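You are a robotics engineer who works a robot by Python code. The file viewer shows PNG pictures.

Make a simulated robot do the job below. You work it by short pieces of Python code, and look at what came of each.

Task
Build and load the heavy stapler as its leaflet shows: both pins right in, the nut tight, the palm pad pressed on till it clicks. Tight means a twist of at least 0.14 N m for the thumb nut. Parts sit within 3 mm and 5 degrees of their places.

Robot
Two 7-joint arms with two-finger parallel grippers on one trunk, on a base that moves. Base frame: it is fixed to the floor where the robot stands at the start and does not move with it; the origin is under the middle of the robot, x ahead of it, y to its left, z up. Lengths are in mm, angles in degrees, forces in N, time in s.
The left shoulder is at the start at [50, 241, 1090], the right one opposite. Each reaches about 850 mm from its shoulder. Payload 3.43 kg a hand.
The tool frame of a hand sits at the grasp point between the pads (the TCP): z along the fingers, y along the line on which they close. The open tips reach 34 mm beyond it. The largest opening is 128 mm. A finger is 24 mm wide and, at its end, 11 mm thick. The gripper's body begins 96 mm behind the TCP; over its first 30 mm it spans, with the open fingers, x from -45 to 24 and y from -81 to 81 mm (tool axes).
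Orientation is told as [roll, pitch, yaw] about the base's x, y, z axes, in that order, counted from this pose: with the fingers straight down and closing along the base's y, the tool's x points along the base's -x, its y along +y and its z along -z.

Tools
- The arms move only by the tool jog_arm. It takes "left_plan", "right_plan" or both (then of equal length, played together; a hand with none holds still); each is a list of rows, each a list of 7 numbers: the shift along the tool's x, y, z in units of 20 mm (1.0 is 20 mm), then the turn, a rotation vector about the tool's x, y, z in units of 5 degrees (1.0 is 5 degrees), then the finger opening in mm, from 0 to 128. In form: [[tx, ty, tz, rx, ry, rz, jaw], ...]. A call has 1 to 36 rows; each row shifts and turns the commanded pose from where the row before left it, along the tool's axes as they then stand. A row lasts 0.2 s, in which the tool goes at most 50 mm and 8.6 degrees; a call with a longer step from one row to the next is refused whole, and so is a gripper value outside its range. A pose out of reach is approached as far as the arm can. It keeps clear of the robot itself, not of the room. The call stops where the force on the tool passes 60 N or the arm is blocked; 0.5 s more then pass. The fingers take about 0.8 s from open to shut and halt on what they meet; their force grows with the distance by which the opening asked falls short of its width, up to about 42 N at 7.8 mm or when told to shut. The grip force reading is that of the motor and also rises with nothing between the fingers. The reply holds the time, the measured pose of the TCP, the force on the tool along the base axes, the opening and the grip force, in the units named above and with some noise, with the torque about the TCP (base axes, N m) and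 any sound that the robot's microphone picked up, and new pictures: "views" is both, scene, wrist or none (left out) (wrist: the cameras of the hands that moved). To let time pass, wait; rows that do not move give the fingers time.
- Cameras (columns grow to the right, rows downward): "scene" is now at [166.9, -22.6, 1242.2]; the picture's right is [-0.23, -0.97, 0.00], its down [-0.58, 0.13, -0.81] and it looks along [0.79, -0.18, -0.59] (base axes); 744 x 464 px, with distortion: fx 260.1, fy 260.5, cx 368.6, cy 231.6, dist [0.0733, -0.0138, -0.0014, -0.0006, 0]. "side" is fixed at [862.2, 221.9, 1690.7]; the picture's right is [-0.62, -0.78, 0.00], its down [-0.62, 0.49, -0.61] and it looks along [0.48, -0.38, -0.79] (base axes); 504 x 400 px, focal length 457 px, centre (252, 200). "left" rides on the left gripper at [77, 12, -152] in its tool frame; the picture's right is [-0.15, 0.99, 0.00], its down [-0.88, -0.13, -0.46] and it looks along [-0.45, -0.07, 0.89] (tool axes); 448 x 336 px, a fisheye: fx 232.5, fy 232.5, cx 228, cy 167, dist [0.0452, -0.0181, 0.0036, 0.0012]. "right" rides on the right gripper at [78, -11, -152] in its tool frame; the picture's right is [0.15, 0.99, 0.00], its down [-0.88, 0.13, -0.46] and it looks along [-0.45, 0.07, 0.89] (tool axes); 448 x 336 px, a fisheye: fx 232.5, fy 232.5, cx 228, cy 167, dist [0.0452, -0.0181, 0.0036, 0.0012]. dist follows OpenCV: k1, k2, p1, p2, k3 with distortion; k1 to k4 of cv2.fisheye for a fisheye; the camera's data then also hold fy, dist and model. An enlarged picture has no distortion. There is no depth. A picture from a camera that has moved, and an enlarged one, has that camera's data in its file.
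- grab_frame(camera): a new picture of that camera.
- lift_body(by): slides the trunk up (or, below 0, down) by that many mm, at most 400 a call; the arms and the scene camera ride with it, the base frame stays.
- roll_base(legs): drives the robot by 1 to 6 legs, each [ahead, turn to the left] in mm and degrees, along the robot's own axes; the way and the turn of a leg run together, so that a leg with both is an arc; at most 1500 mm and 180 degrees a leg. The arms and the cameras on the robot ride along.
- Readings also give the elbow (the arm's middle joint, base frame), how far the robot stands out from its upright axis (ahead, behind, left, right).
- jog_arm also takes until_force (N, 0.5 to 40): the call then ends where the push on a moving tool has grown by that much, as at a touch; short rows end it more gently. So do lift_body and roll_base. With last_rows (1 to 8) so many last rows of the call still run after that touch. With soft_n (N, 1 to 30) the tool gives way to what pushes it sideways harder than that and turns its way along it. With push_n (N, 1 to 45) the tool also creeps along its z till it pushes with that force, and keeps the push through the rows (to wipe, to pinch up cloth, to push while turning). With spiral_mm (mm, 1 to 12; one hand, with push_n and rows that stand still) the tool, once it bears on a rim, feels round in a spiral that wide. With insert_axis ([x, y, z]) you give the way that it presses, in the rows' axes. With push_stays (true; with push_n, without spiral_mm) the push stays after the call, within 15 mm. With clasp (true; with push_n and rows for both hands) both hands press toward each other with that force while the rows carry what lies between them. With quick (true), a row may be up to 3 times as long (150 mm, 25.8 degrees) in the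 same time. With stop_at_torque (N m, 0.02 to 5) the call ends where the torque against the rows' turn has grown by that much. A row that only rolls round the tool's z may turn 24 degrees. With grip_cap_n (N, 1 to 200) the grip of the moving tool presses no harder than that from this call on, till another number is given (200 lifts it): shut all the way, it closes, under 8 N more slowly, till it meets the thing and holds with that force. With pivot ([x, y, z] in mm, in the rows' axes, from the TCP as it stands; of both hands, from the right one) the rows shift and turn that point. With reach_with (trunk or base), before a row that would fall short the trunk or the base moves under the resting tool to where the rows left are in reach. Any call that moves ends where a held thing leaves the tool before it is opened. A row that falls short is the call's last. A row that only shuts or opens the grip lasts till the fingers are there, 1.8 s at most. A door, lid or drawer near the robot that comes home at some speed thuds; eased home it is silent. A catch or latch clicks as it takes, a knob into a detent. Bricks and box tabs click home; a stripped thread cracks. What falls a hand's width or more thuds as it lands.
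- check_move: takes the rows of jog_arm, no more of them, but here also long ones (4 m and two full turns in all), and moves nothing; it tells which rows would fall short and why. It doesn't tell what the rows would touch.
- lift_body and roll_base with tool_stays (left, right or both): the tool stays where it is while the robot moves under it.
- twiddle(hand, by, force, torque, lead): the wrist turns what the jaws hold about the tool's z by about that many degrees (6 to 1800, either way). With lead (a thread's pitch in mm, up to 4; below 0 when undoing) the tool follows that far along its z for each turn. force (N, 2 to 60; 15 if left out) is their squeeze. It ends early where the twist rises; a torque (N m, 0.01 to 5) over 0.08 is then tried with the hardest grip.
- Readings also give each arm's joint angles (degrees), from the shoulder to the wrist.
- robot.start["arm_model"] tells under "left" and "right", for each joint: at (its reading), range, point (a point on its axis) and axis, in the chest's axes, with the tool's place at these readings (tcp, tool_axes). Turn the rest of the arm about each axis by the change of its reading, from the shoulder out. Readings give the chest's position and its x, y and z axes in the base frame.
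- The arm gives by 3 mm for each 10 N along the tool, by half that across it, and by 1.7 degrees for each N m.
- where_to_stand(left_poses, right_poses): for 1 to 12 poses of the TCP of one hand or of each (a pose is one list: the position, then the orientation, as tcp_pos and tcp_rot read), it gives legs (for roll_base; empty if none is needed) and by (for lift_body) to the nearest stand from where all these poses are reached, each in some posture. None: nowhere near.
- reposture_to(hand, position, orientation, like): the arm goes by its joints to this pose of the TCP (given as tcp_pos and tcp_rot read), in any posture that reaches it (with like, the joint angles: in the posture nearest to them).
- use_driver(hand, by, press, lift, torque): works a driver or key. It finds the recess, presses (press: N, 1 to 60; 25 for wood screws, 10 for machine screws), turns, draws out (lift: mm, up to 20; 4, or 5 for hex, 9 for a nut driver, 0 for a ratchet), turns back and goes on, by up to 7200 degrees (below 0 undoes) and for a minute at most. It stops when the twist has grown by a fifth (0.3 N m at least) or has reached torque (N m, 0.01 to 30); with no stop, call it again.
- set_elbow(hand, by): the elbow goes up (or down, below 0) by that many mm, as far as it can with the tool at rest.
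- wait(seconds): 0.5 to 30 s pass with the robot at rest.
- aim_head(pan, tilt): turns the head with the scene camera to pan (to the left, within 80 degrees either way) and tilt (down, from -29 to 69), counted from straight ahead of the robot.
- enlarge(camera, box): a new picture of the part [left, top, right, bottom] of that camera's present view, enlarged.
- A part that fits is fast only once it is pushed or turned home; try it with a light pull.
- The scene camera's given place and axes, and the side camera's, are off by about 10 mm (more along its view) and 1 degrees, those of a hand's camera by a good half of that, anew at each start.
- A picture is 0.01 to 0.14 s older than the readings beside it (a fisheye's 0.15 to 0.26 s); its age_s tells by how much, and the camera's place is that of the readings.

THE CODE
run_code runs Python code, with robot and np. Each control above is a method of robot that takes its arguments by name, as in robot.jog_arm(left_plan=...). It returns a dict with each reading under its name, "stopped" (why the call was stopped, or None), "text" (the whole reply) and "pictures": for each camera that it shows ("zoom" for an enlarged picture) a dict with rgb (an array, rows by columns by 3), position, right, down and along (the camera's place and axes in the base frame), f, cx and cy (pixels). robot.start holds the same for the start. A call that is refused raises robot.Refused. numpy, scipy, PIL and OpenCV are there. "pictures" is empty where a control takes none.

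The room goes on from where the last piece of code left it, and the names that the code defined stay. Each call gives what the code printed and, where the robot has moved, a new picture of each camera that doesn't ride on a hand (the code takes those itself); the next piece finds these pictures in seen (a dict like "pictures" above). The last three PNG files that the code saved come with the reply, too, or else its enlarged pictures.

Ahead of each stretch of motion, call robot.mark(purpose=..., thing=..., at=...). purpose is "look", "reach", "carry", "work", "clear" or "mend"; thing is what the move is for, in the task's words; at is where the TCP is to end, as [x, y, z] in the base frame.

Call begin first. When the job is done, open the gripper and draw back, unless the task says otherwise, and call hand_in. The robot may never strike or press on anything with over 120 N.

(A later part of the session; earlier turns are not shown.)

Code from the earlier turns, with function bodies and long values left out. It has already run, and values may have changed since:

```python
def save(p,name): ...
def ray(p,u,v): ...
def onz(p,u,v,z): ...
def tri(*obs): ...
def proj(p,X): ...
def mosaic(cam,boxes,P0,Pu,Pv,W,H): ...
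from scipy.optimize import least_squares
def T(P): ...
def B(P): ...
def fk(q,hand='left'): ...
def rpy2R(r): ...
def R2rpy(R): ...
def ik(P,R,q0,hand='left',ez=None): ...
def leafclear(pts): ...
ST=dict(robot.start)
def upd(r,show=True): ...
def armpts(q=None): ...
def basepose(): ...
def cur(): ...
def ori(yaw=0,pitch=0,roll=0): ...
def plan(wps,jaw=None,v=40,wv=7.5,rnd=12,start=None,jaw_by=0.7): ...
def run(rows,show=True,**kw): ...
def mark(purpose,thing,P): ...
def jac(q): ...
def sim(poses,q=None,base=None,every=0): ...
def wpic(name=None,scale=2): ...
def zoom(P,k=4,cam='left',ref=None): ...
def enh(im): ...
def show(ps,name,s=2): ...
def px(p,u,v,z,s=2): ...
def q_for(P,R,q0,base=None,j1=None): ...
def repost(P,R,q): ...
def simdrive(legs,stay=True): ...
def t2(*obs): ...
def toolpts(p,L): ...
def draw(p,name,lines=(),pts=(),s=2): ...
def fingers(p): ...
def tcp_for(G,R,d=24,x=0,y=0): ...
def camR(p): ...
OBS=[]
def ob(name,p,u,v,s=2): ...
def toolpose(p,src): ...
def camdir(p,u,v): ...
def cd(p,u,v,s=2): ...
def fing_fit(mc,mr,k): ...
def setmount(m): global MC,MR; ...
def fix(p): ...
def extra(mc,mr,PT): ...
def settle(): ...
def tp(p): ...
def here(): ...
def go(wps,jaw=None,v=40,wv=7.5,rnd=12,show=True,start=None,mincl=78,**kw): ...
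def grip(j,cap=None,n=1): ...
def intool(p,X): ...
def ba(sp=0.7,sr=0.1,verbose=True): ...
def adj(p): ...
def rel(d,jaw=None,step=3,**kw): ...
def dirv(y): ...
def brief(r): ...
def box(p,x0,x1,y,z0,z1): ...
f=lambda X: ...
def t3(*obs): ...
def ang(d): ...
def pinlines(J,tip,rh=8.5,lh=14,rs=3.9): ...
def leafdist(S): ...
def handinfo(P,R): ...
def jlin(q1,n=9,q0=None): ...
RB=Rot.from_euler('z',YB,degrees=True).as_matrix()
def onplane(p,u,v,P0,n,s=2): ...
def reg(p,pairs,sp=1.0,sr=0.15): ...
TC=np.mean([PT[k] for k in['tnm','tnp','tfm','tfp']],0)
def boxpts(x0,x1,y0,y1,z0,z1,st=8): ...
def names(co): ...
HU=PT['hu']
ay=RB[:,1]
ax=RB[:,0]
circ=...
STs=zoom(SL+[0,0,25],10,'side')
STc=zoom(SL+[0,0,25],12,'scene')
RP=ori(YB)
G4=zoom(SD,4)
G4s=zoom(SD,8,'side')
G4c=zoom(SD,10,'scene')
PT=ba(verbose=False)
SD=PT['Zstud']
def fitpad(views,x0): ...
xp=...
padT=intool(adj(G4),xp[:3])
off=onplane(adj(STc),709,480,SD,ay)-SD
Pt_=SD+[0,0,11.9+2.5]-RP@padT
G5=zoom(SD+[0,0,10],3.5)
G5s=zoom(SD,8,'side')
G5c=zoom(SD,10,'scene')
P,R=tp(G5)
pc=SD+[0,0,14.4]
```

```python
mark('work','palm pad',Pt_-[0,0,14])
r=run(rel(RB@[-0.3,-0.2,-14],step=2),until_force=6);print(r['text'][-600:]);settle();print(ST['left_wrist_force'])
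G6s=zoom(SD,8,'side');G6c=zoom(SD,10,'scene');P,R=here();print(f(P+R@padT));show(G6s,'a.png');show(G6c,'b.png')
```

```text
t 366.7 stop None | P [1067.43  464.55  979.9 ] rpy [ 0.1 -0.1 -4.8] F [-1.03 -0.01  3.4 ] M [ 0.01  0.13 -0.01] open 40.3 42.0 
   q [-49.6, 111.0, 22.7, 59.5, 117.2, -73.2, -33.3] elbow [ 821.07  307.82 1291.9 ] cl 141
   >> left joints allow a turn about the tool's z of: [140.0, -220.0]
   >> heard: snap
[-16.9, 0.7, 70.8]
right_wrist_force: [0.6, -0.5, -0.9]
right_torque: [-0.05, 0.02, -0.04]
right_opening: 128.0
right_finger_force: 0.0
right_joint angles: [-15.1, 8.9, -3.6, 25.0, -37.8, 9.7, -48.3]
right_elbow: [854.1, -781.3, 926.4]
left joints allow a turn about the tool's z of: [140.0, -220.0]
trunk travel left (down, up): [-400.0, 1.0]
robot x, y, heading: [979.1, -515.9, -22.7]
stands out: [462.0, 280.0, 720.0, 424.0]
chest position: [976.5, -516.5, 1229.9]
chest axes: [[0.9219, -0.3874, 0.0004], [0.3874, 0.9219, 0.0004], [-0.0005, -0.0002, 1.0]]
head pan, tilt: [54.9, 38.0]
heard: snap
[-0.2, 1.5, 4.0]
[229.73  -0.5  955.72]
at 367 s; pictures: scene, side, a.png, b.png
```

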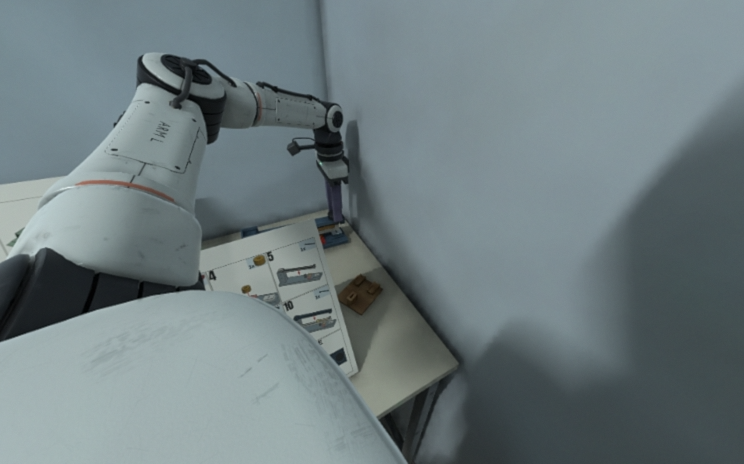

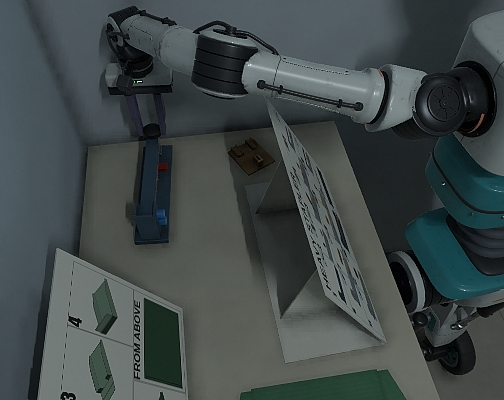

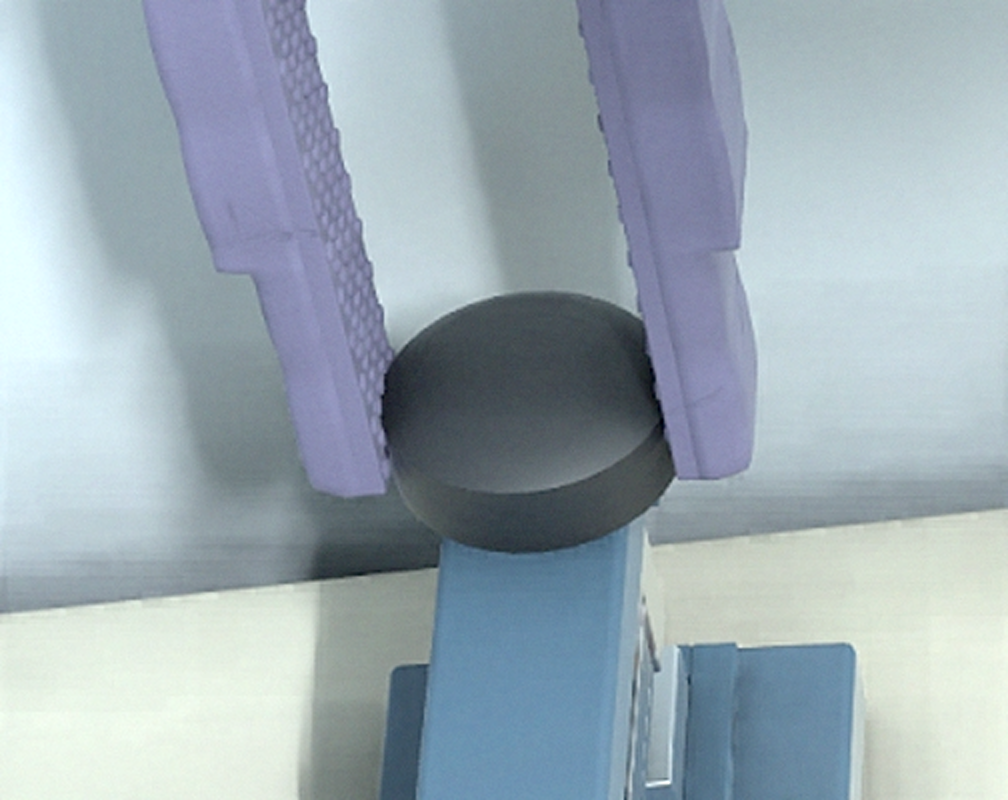

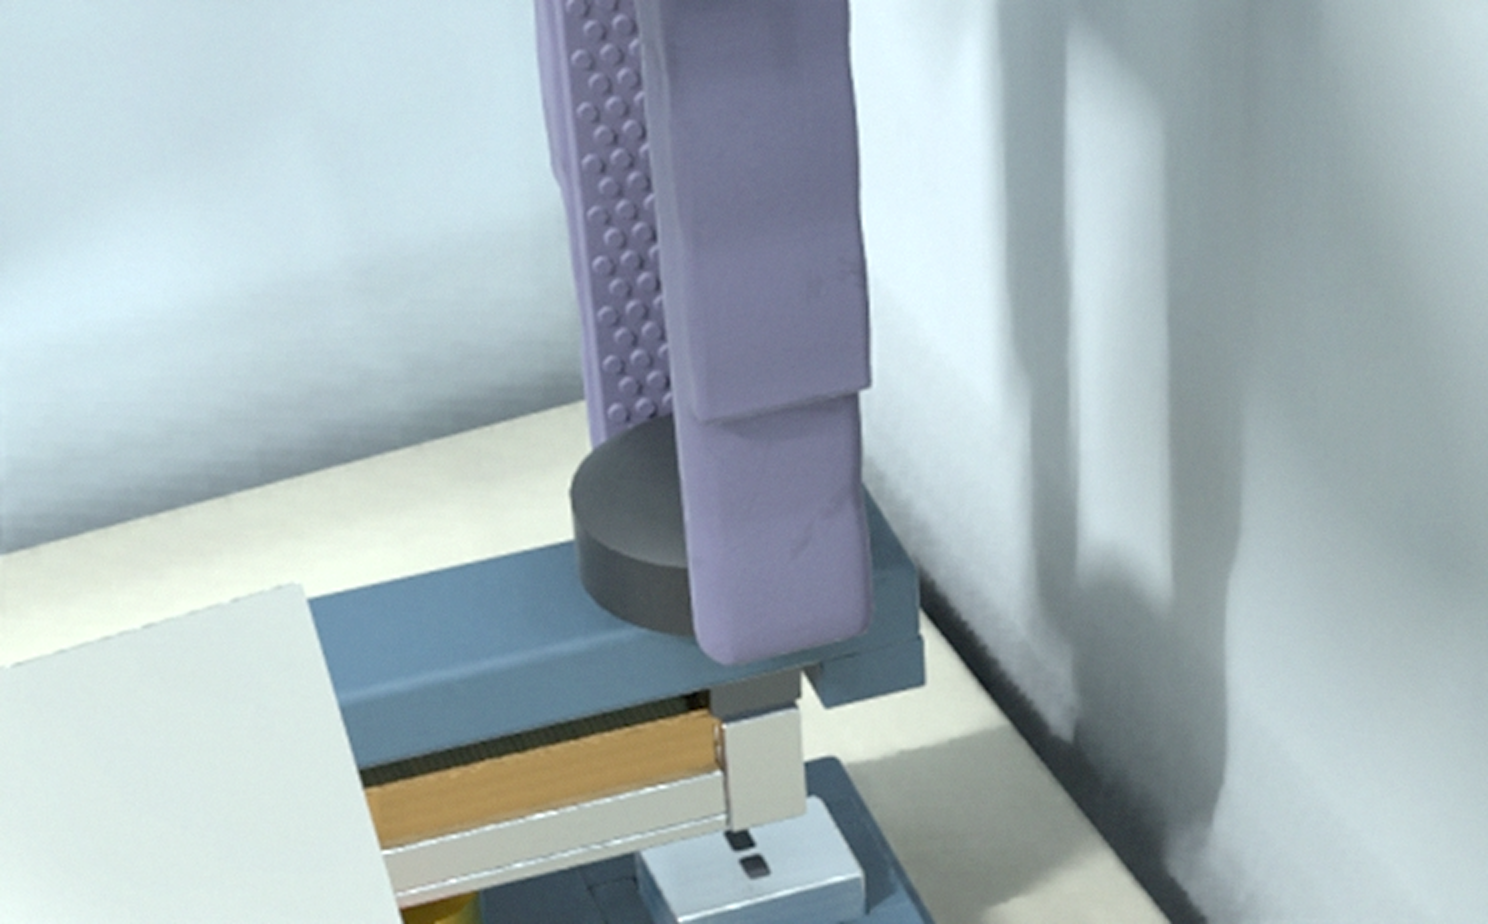

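```python
r=run(rel([0,0,-2],step=1),until_force=7);settle();print(ST['left_wrist_force']);z0=here()[0][2]
r=run(rel([0,0,7],step=1.75));settle();print(ST['left_wrist_force'],z0,here()[0][2])
G7s=zoom(SD,8,'side');G7c=zoom(SD,10,'scene');show([G6c,G7c],'a.png',s=1.2)
```

```text
t 367.9 stop None | P [1067.89  464.35  979.4 ] rpy [ 0.2  0.  -4.9] F [-0.65  1.35  5.8 ] M [0.02 0.18 0.01] open 40.3 41.8 
   q [-50.0, 111.2, 22.8, 59.4, 117.3, -73.1, -33.3] elbow [ 820.99  307.55 1289.4 ] cl 141
   >> left joints allow a turn about the tool's z of: [140.0, -220.0]
[0.3, 0.0, 7.1]
t 369.5 stop None | P [1067.05  463.19  982.4 ] rpy [ 0.  -0.7 -4.8] F [ 0.11  0.41 -2.5 ] M [-0.03 -0.2   0.  ] open 40.3 42.2 
   q [-48.5, 110.5, 22.6, 59.9, 116.7, -73.5, -33.1] elbow [ 817.9   310.17 1292.9 ] cl 140
   >> left joints allow a turn about the tool's z of: [140.0, -220.0]
[0.2, 0.2, -2.5] 979.3384064634002 982.0856634443493
at 370 s; pictures: scene, side, a.png
```

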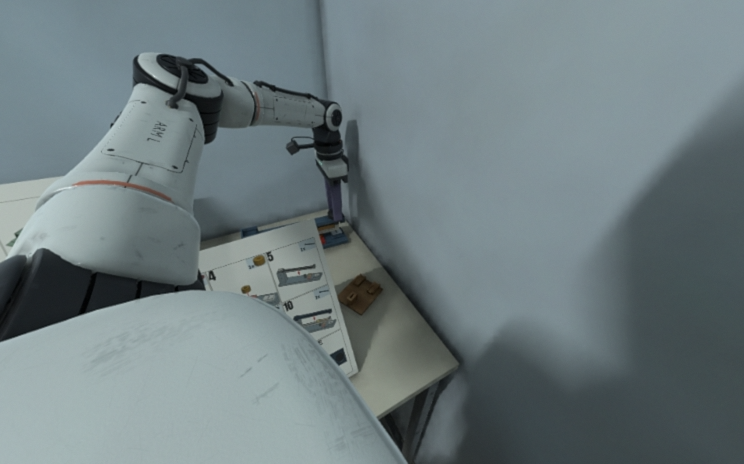

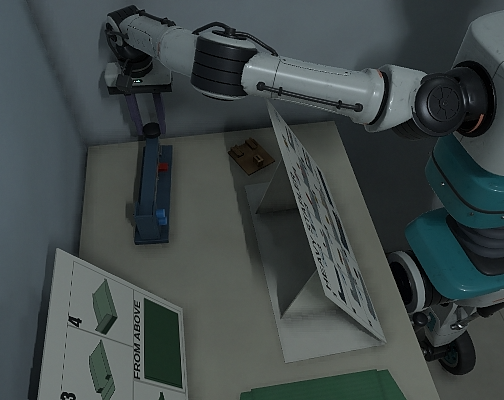

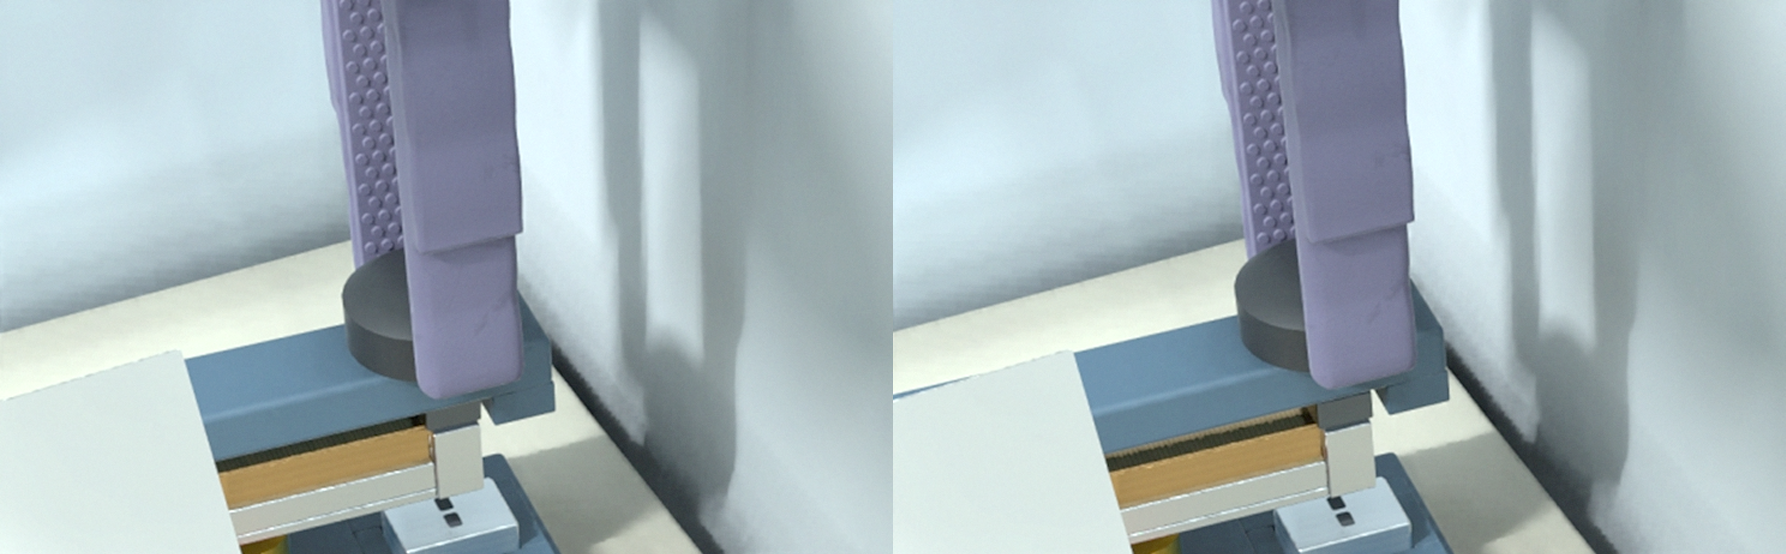

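```python
r=run(rel([0,0,-3.8],step=1.3),until_force=5);print(settle()['left_wrist_force'])
P,R=here();Pe=np.array([1040,360,1085.]);mark('clear','palm pad',Pe)
grip(58);go([(P+[0,0,35],R),(P+[-6,-25,70],R),(Pe,R)],rnd=10);settle()
w=wpic();Fs=zoom(TC*[1,1,0]+RB@[115,0,915],3,'side');Fc=zoom(SD+[-20,0,-25],9,'scene');Fw=zoom(TC*[1,1,0]+RB@[140,0,910],1.5,ref=w)
show(Fs,'a.png');show(Fc,'b.png');show(Fw,'c.png')
```

```text
t 370.9 stop None | P [1068.09  462.98  979.3 ] rpy [ 0.2 -0.2 -4.7] F [1.   0.68 0.8 ] M [-0.05  0.07  0.03] open 40.3 41.7 
   q [-49.6, 111.0, 22.8, 59.3, 117.3, -73.3, -33.4] elbow [ 819.85  308.97 1291.1 ] cl 141
   >> left joints allow a turn about the tool's z of: [140.0, -220.0]
[1.2, -0.6, 1.9]
t 372.2 stop None | P [1066.51  464.15  979.3 ] rpy [ 0.1 -0.1 -4.7] F [-0.06  0.31  1.2 ] M [0.01 0.   0.02] open 57.8 0.0 
   q [-49.7, 110.9, 22.8, 59.4, 117.2, -73.2, -33.3] elbow [ 818.8   307.57 1290.5 ] cl 140
   >> left_mean force: [0.6, -0.26, 1.41]
   >> right_mean force: [0.23, -0.16, 0.13]
   >> left joints allow a turn about the tool's z of: [140.0, -220.0]
t 373.9 stop None | P [1039.52  360.76 1084.2 ] rpy [ 0.3 -0.2 -4.6] F [ 0.26 -0.66  0.2 ] M [ 0.01 -0.02 -0.03] open 57.8 0.1 
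   q [-7.9, 99.6, 14.9, 90.1, 99.5, -96.4, -8.9] elbow [ 743.3   317.13 1278.3 ] cl 134
   >> left joints allow a turn about the tool's z of: [160.0, -210.0]
at 374 s; pictures: scene, side, a.png, b.png, c.png
```

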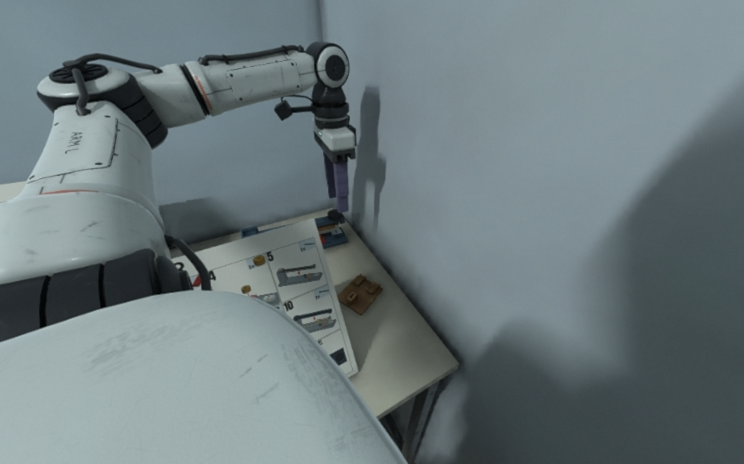

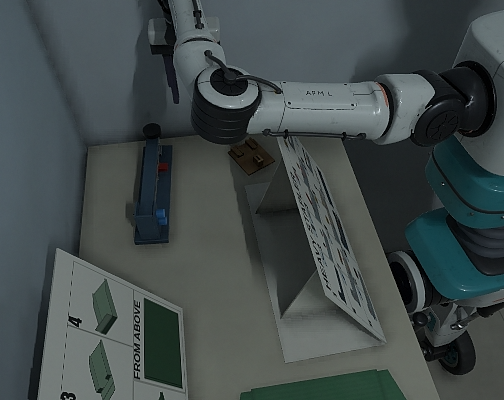

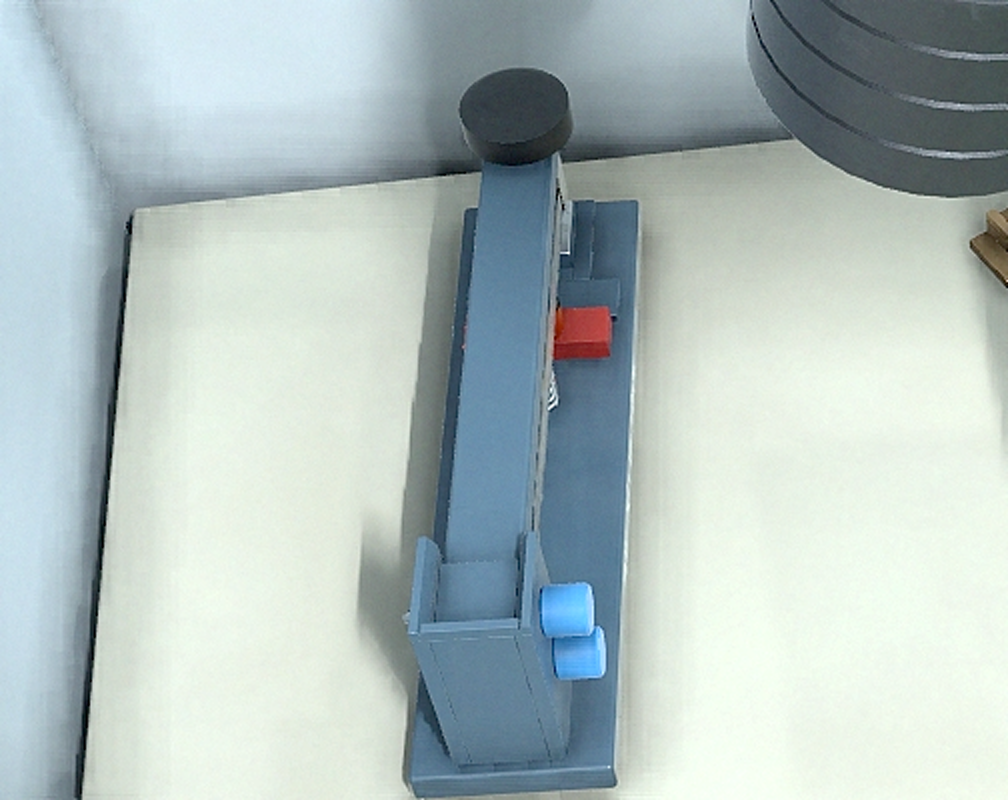

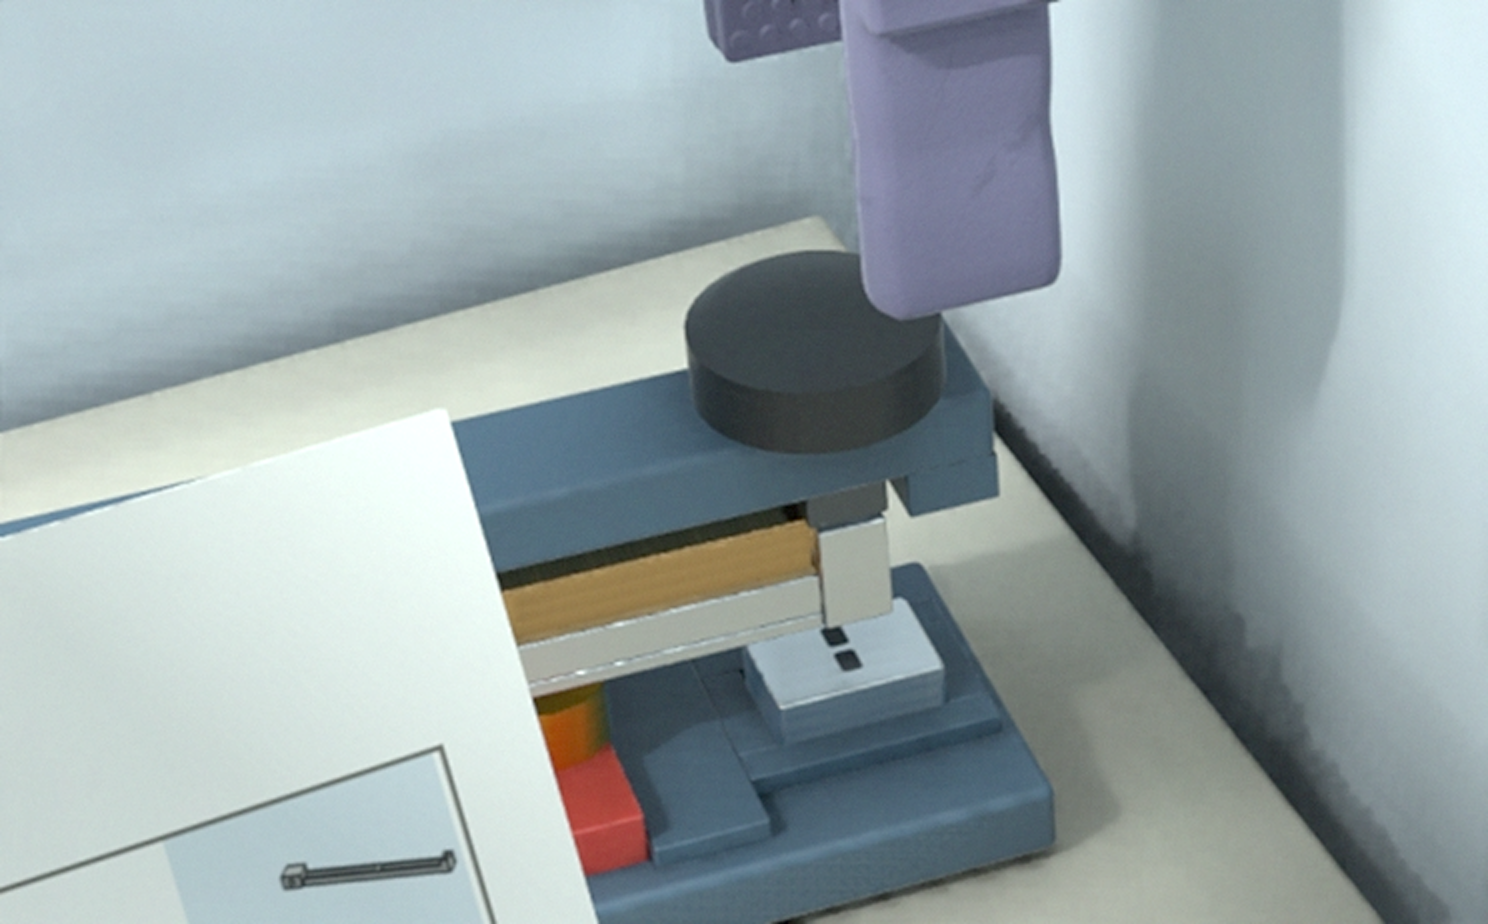

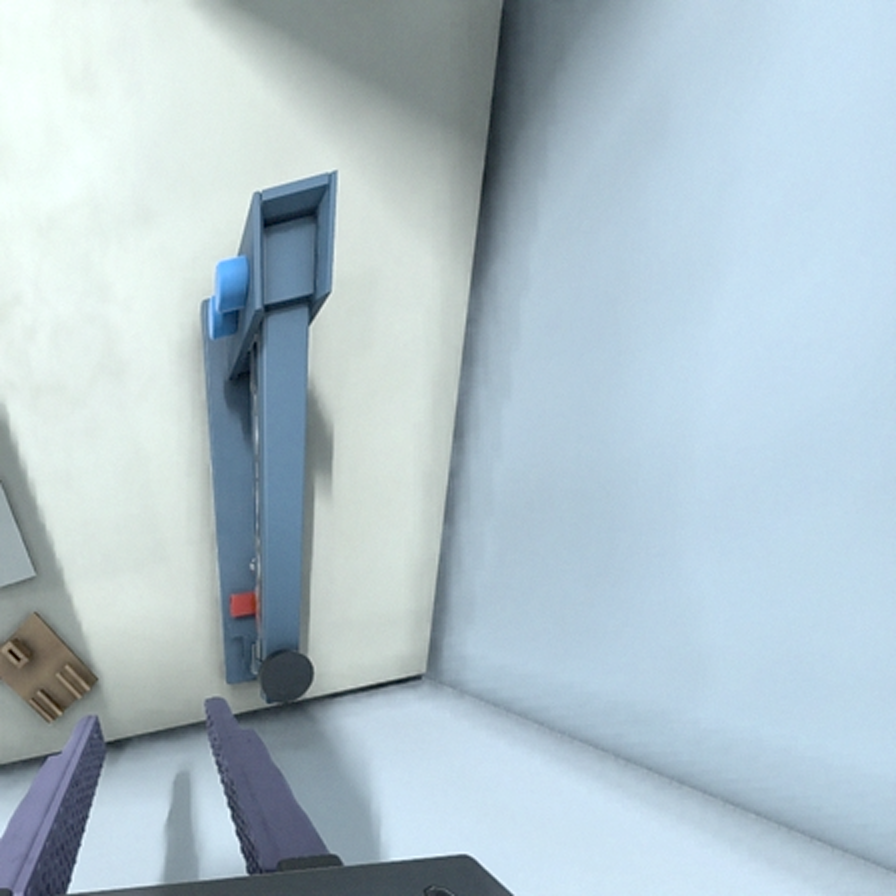

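```python
Z1=zoom(HU,8,'side');Z2=zoom(SD,8,'side');Z3=zoom(HU,6)
pc=SD*[1,1,0]+[0,0,943.5+11.9]
ring=lambda c,y:np.array([c+ay*y+8.5*(ax*np.cos(a)+np.array([0,0,np.sin(a)])) for a in np.linspace(0,2*np.pi,37)])
draw(adj(Z1),'a.png',lines=[ring(PT[k],y) for k in('hu','hl') for y in(0,-14.5)]);draw(adj(Z2),'b.png',lines=[circ(pc,21),circ(pc-[0,0,11.9],21)]);show(Z3,'c.png')
```

```text
at 374 s; pictures: a.png, b.png, c.png
```

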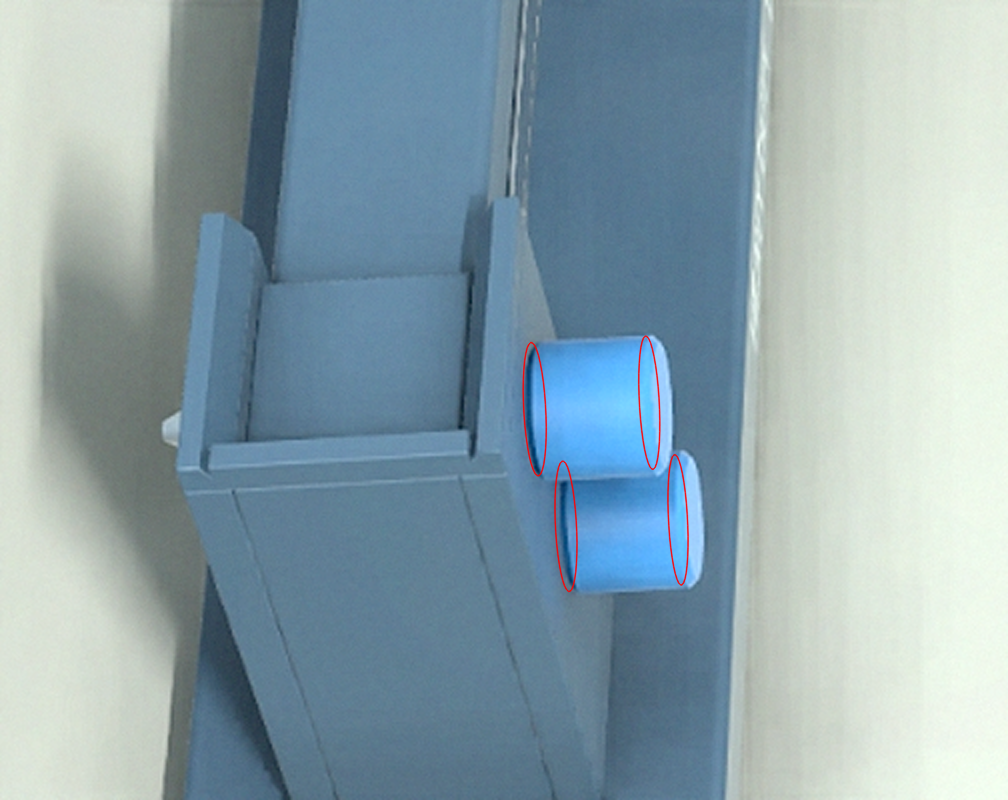

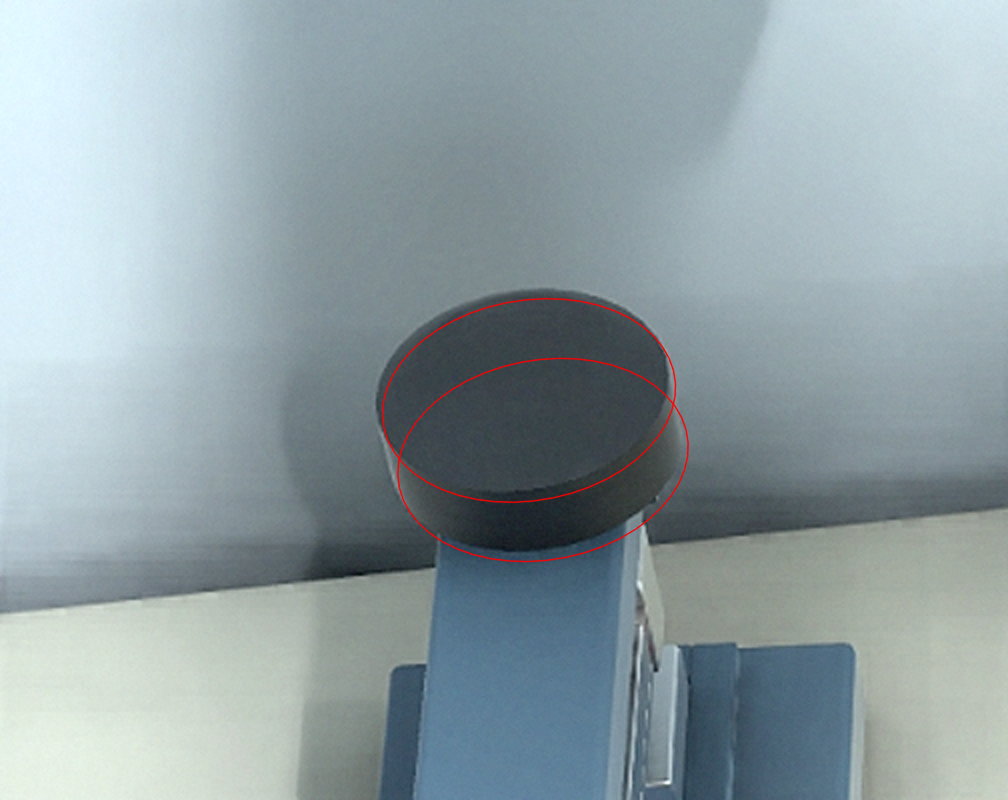

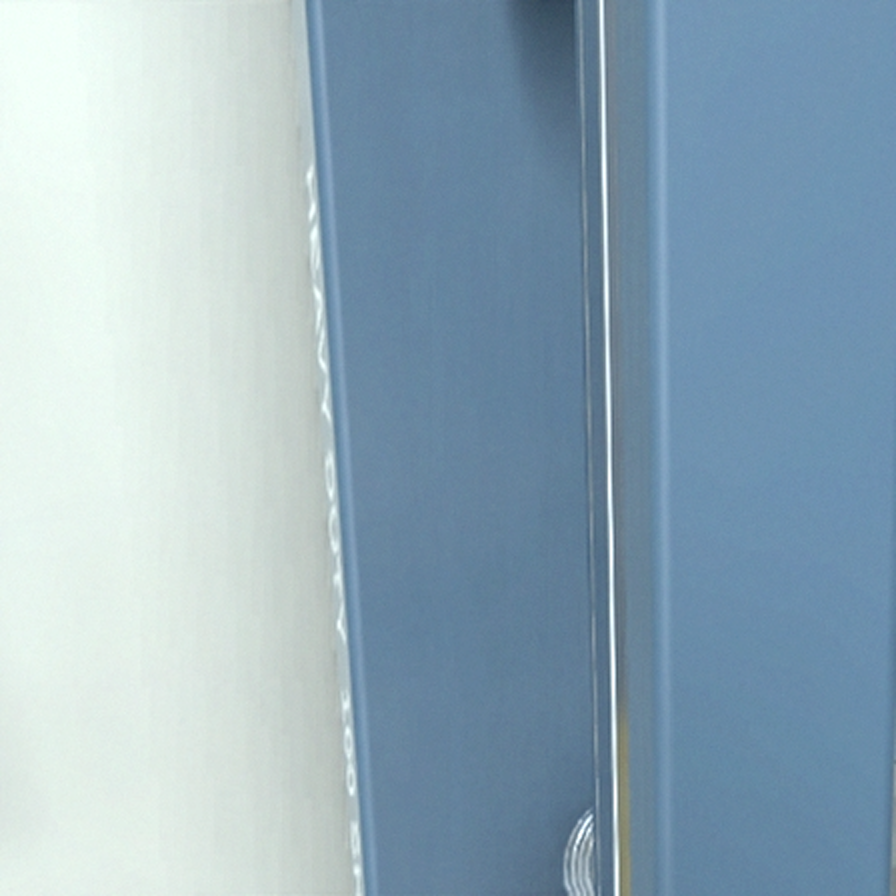

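Request:
hand_in()

```text
Handed in.
```

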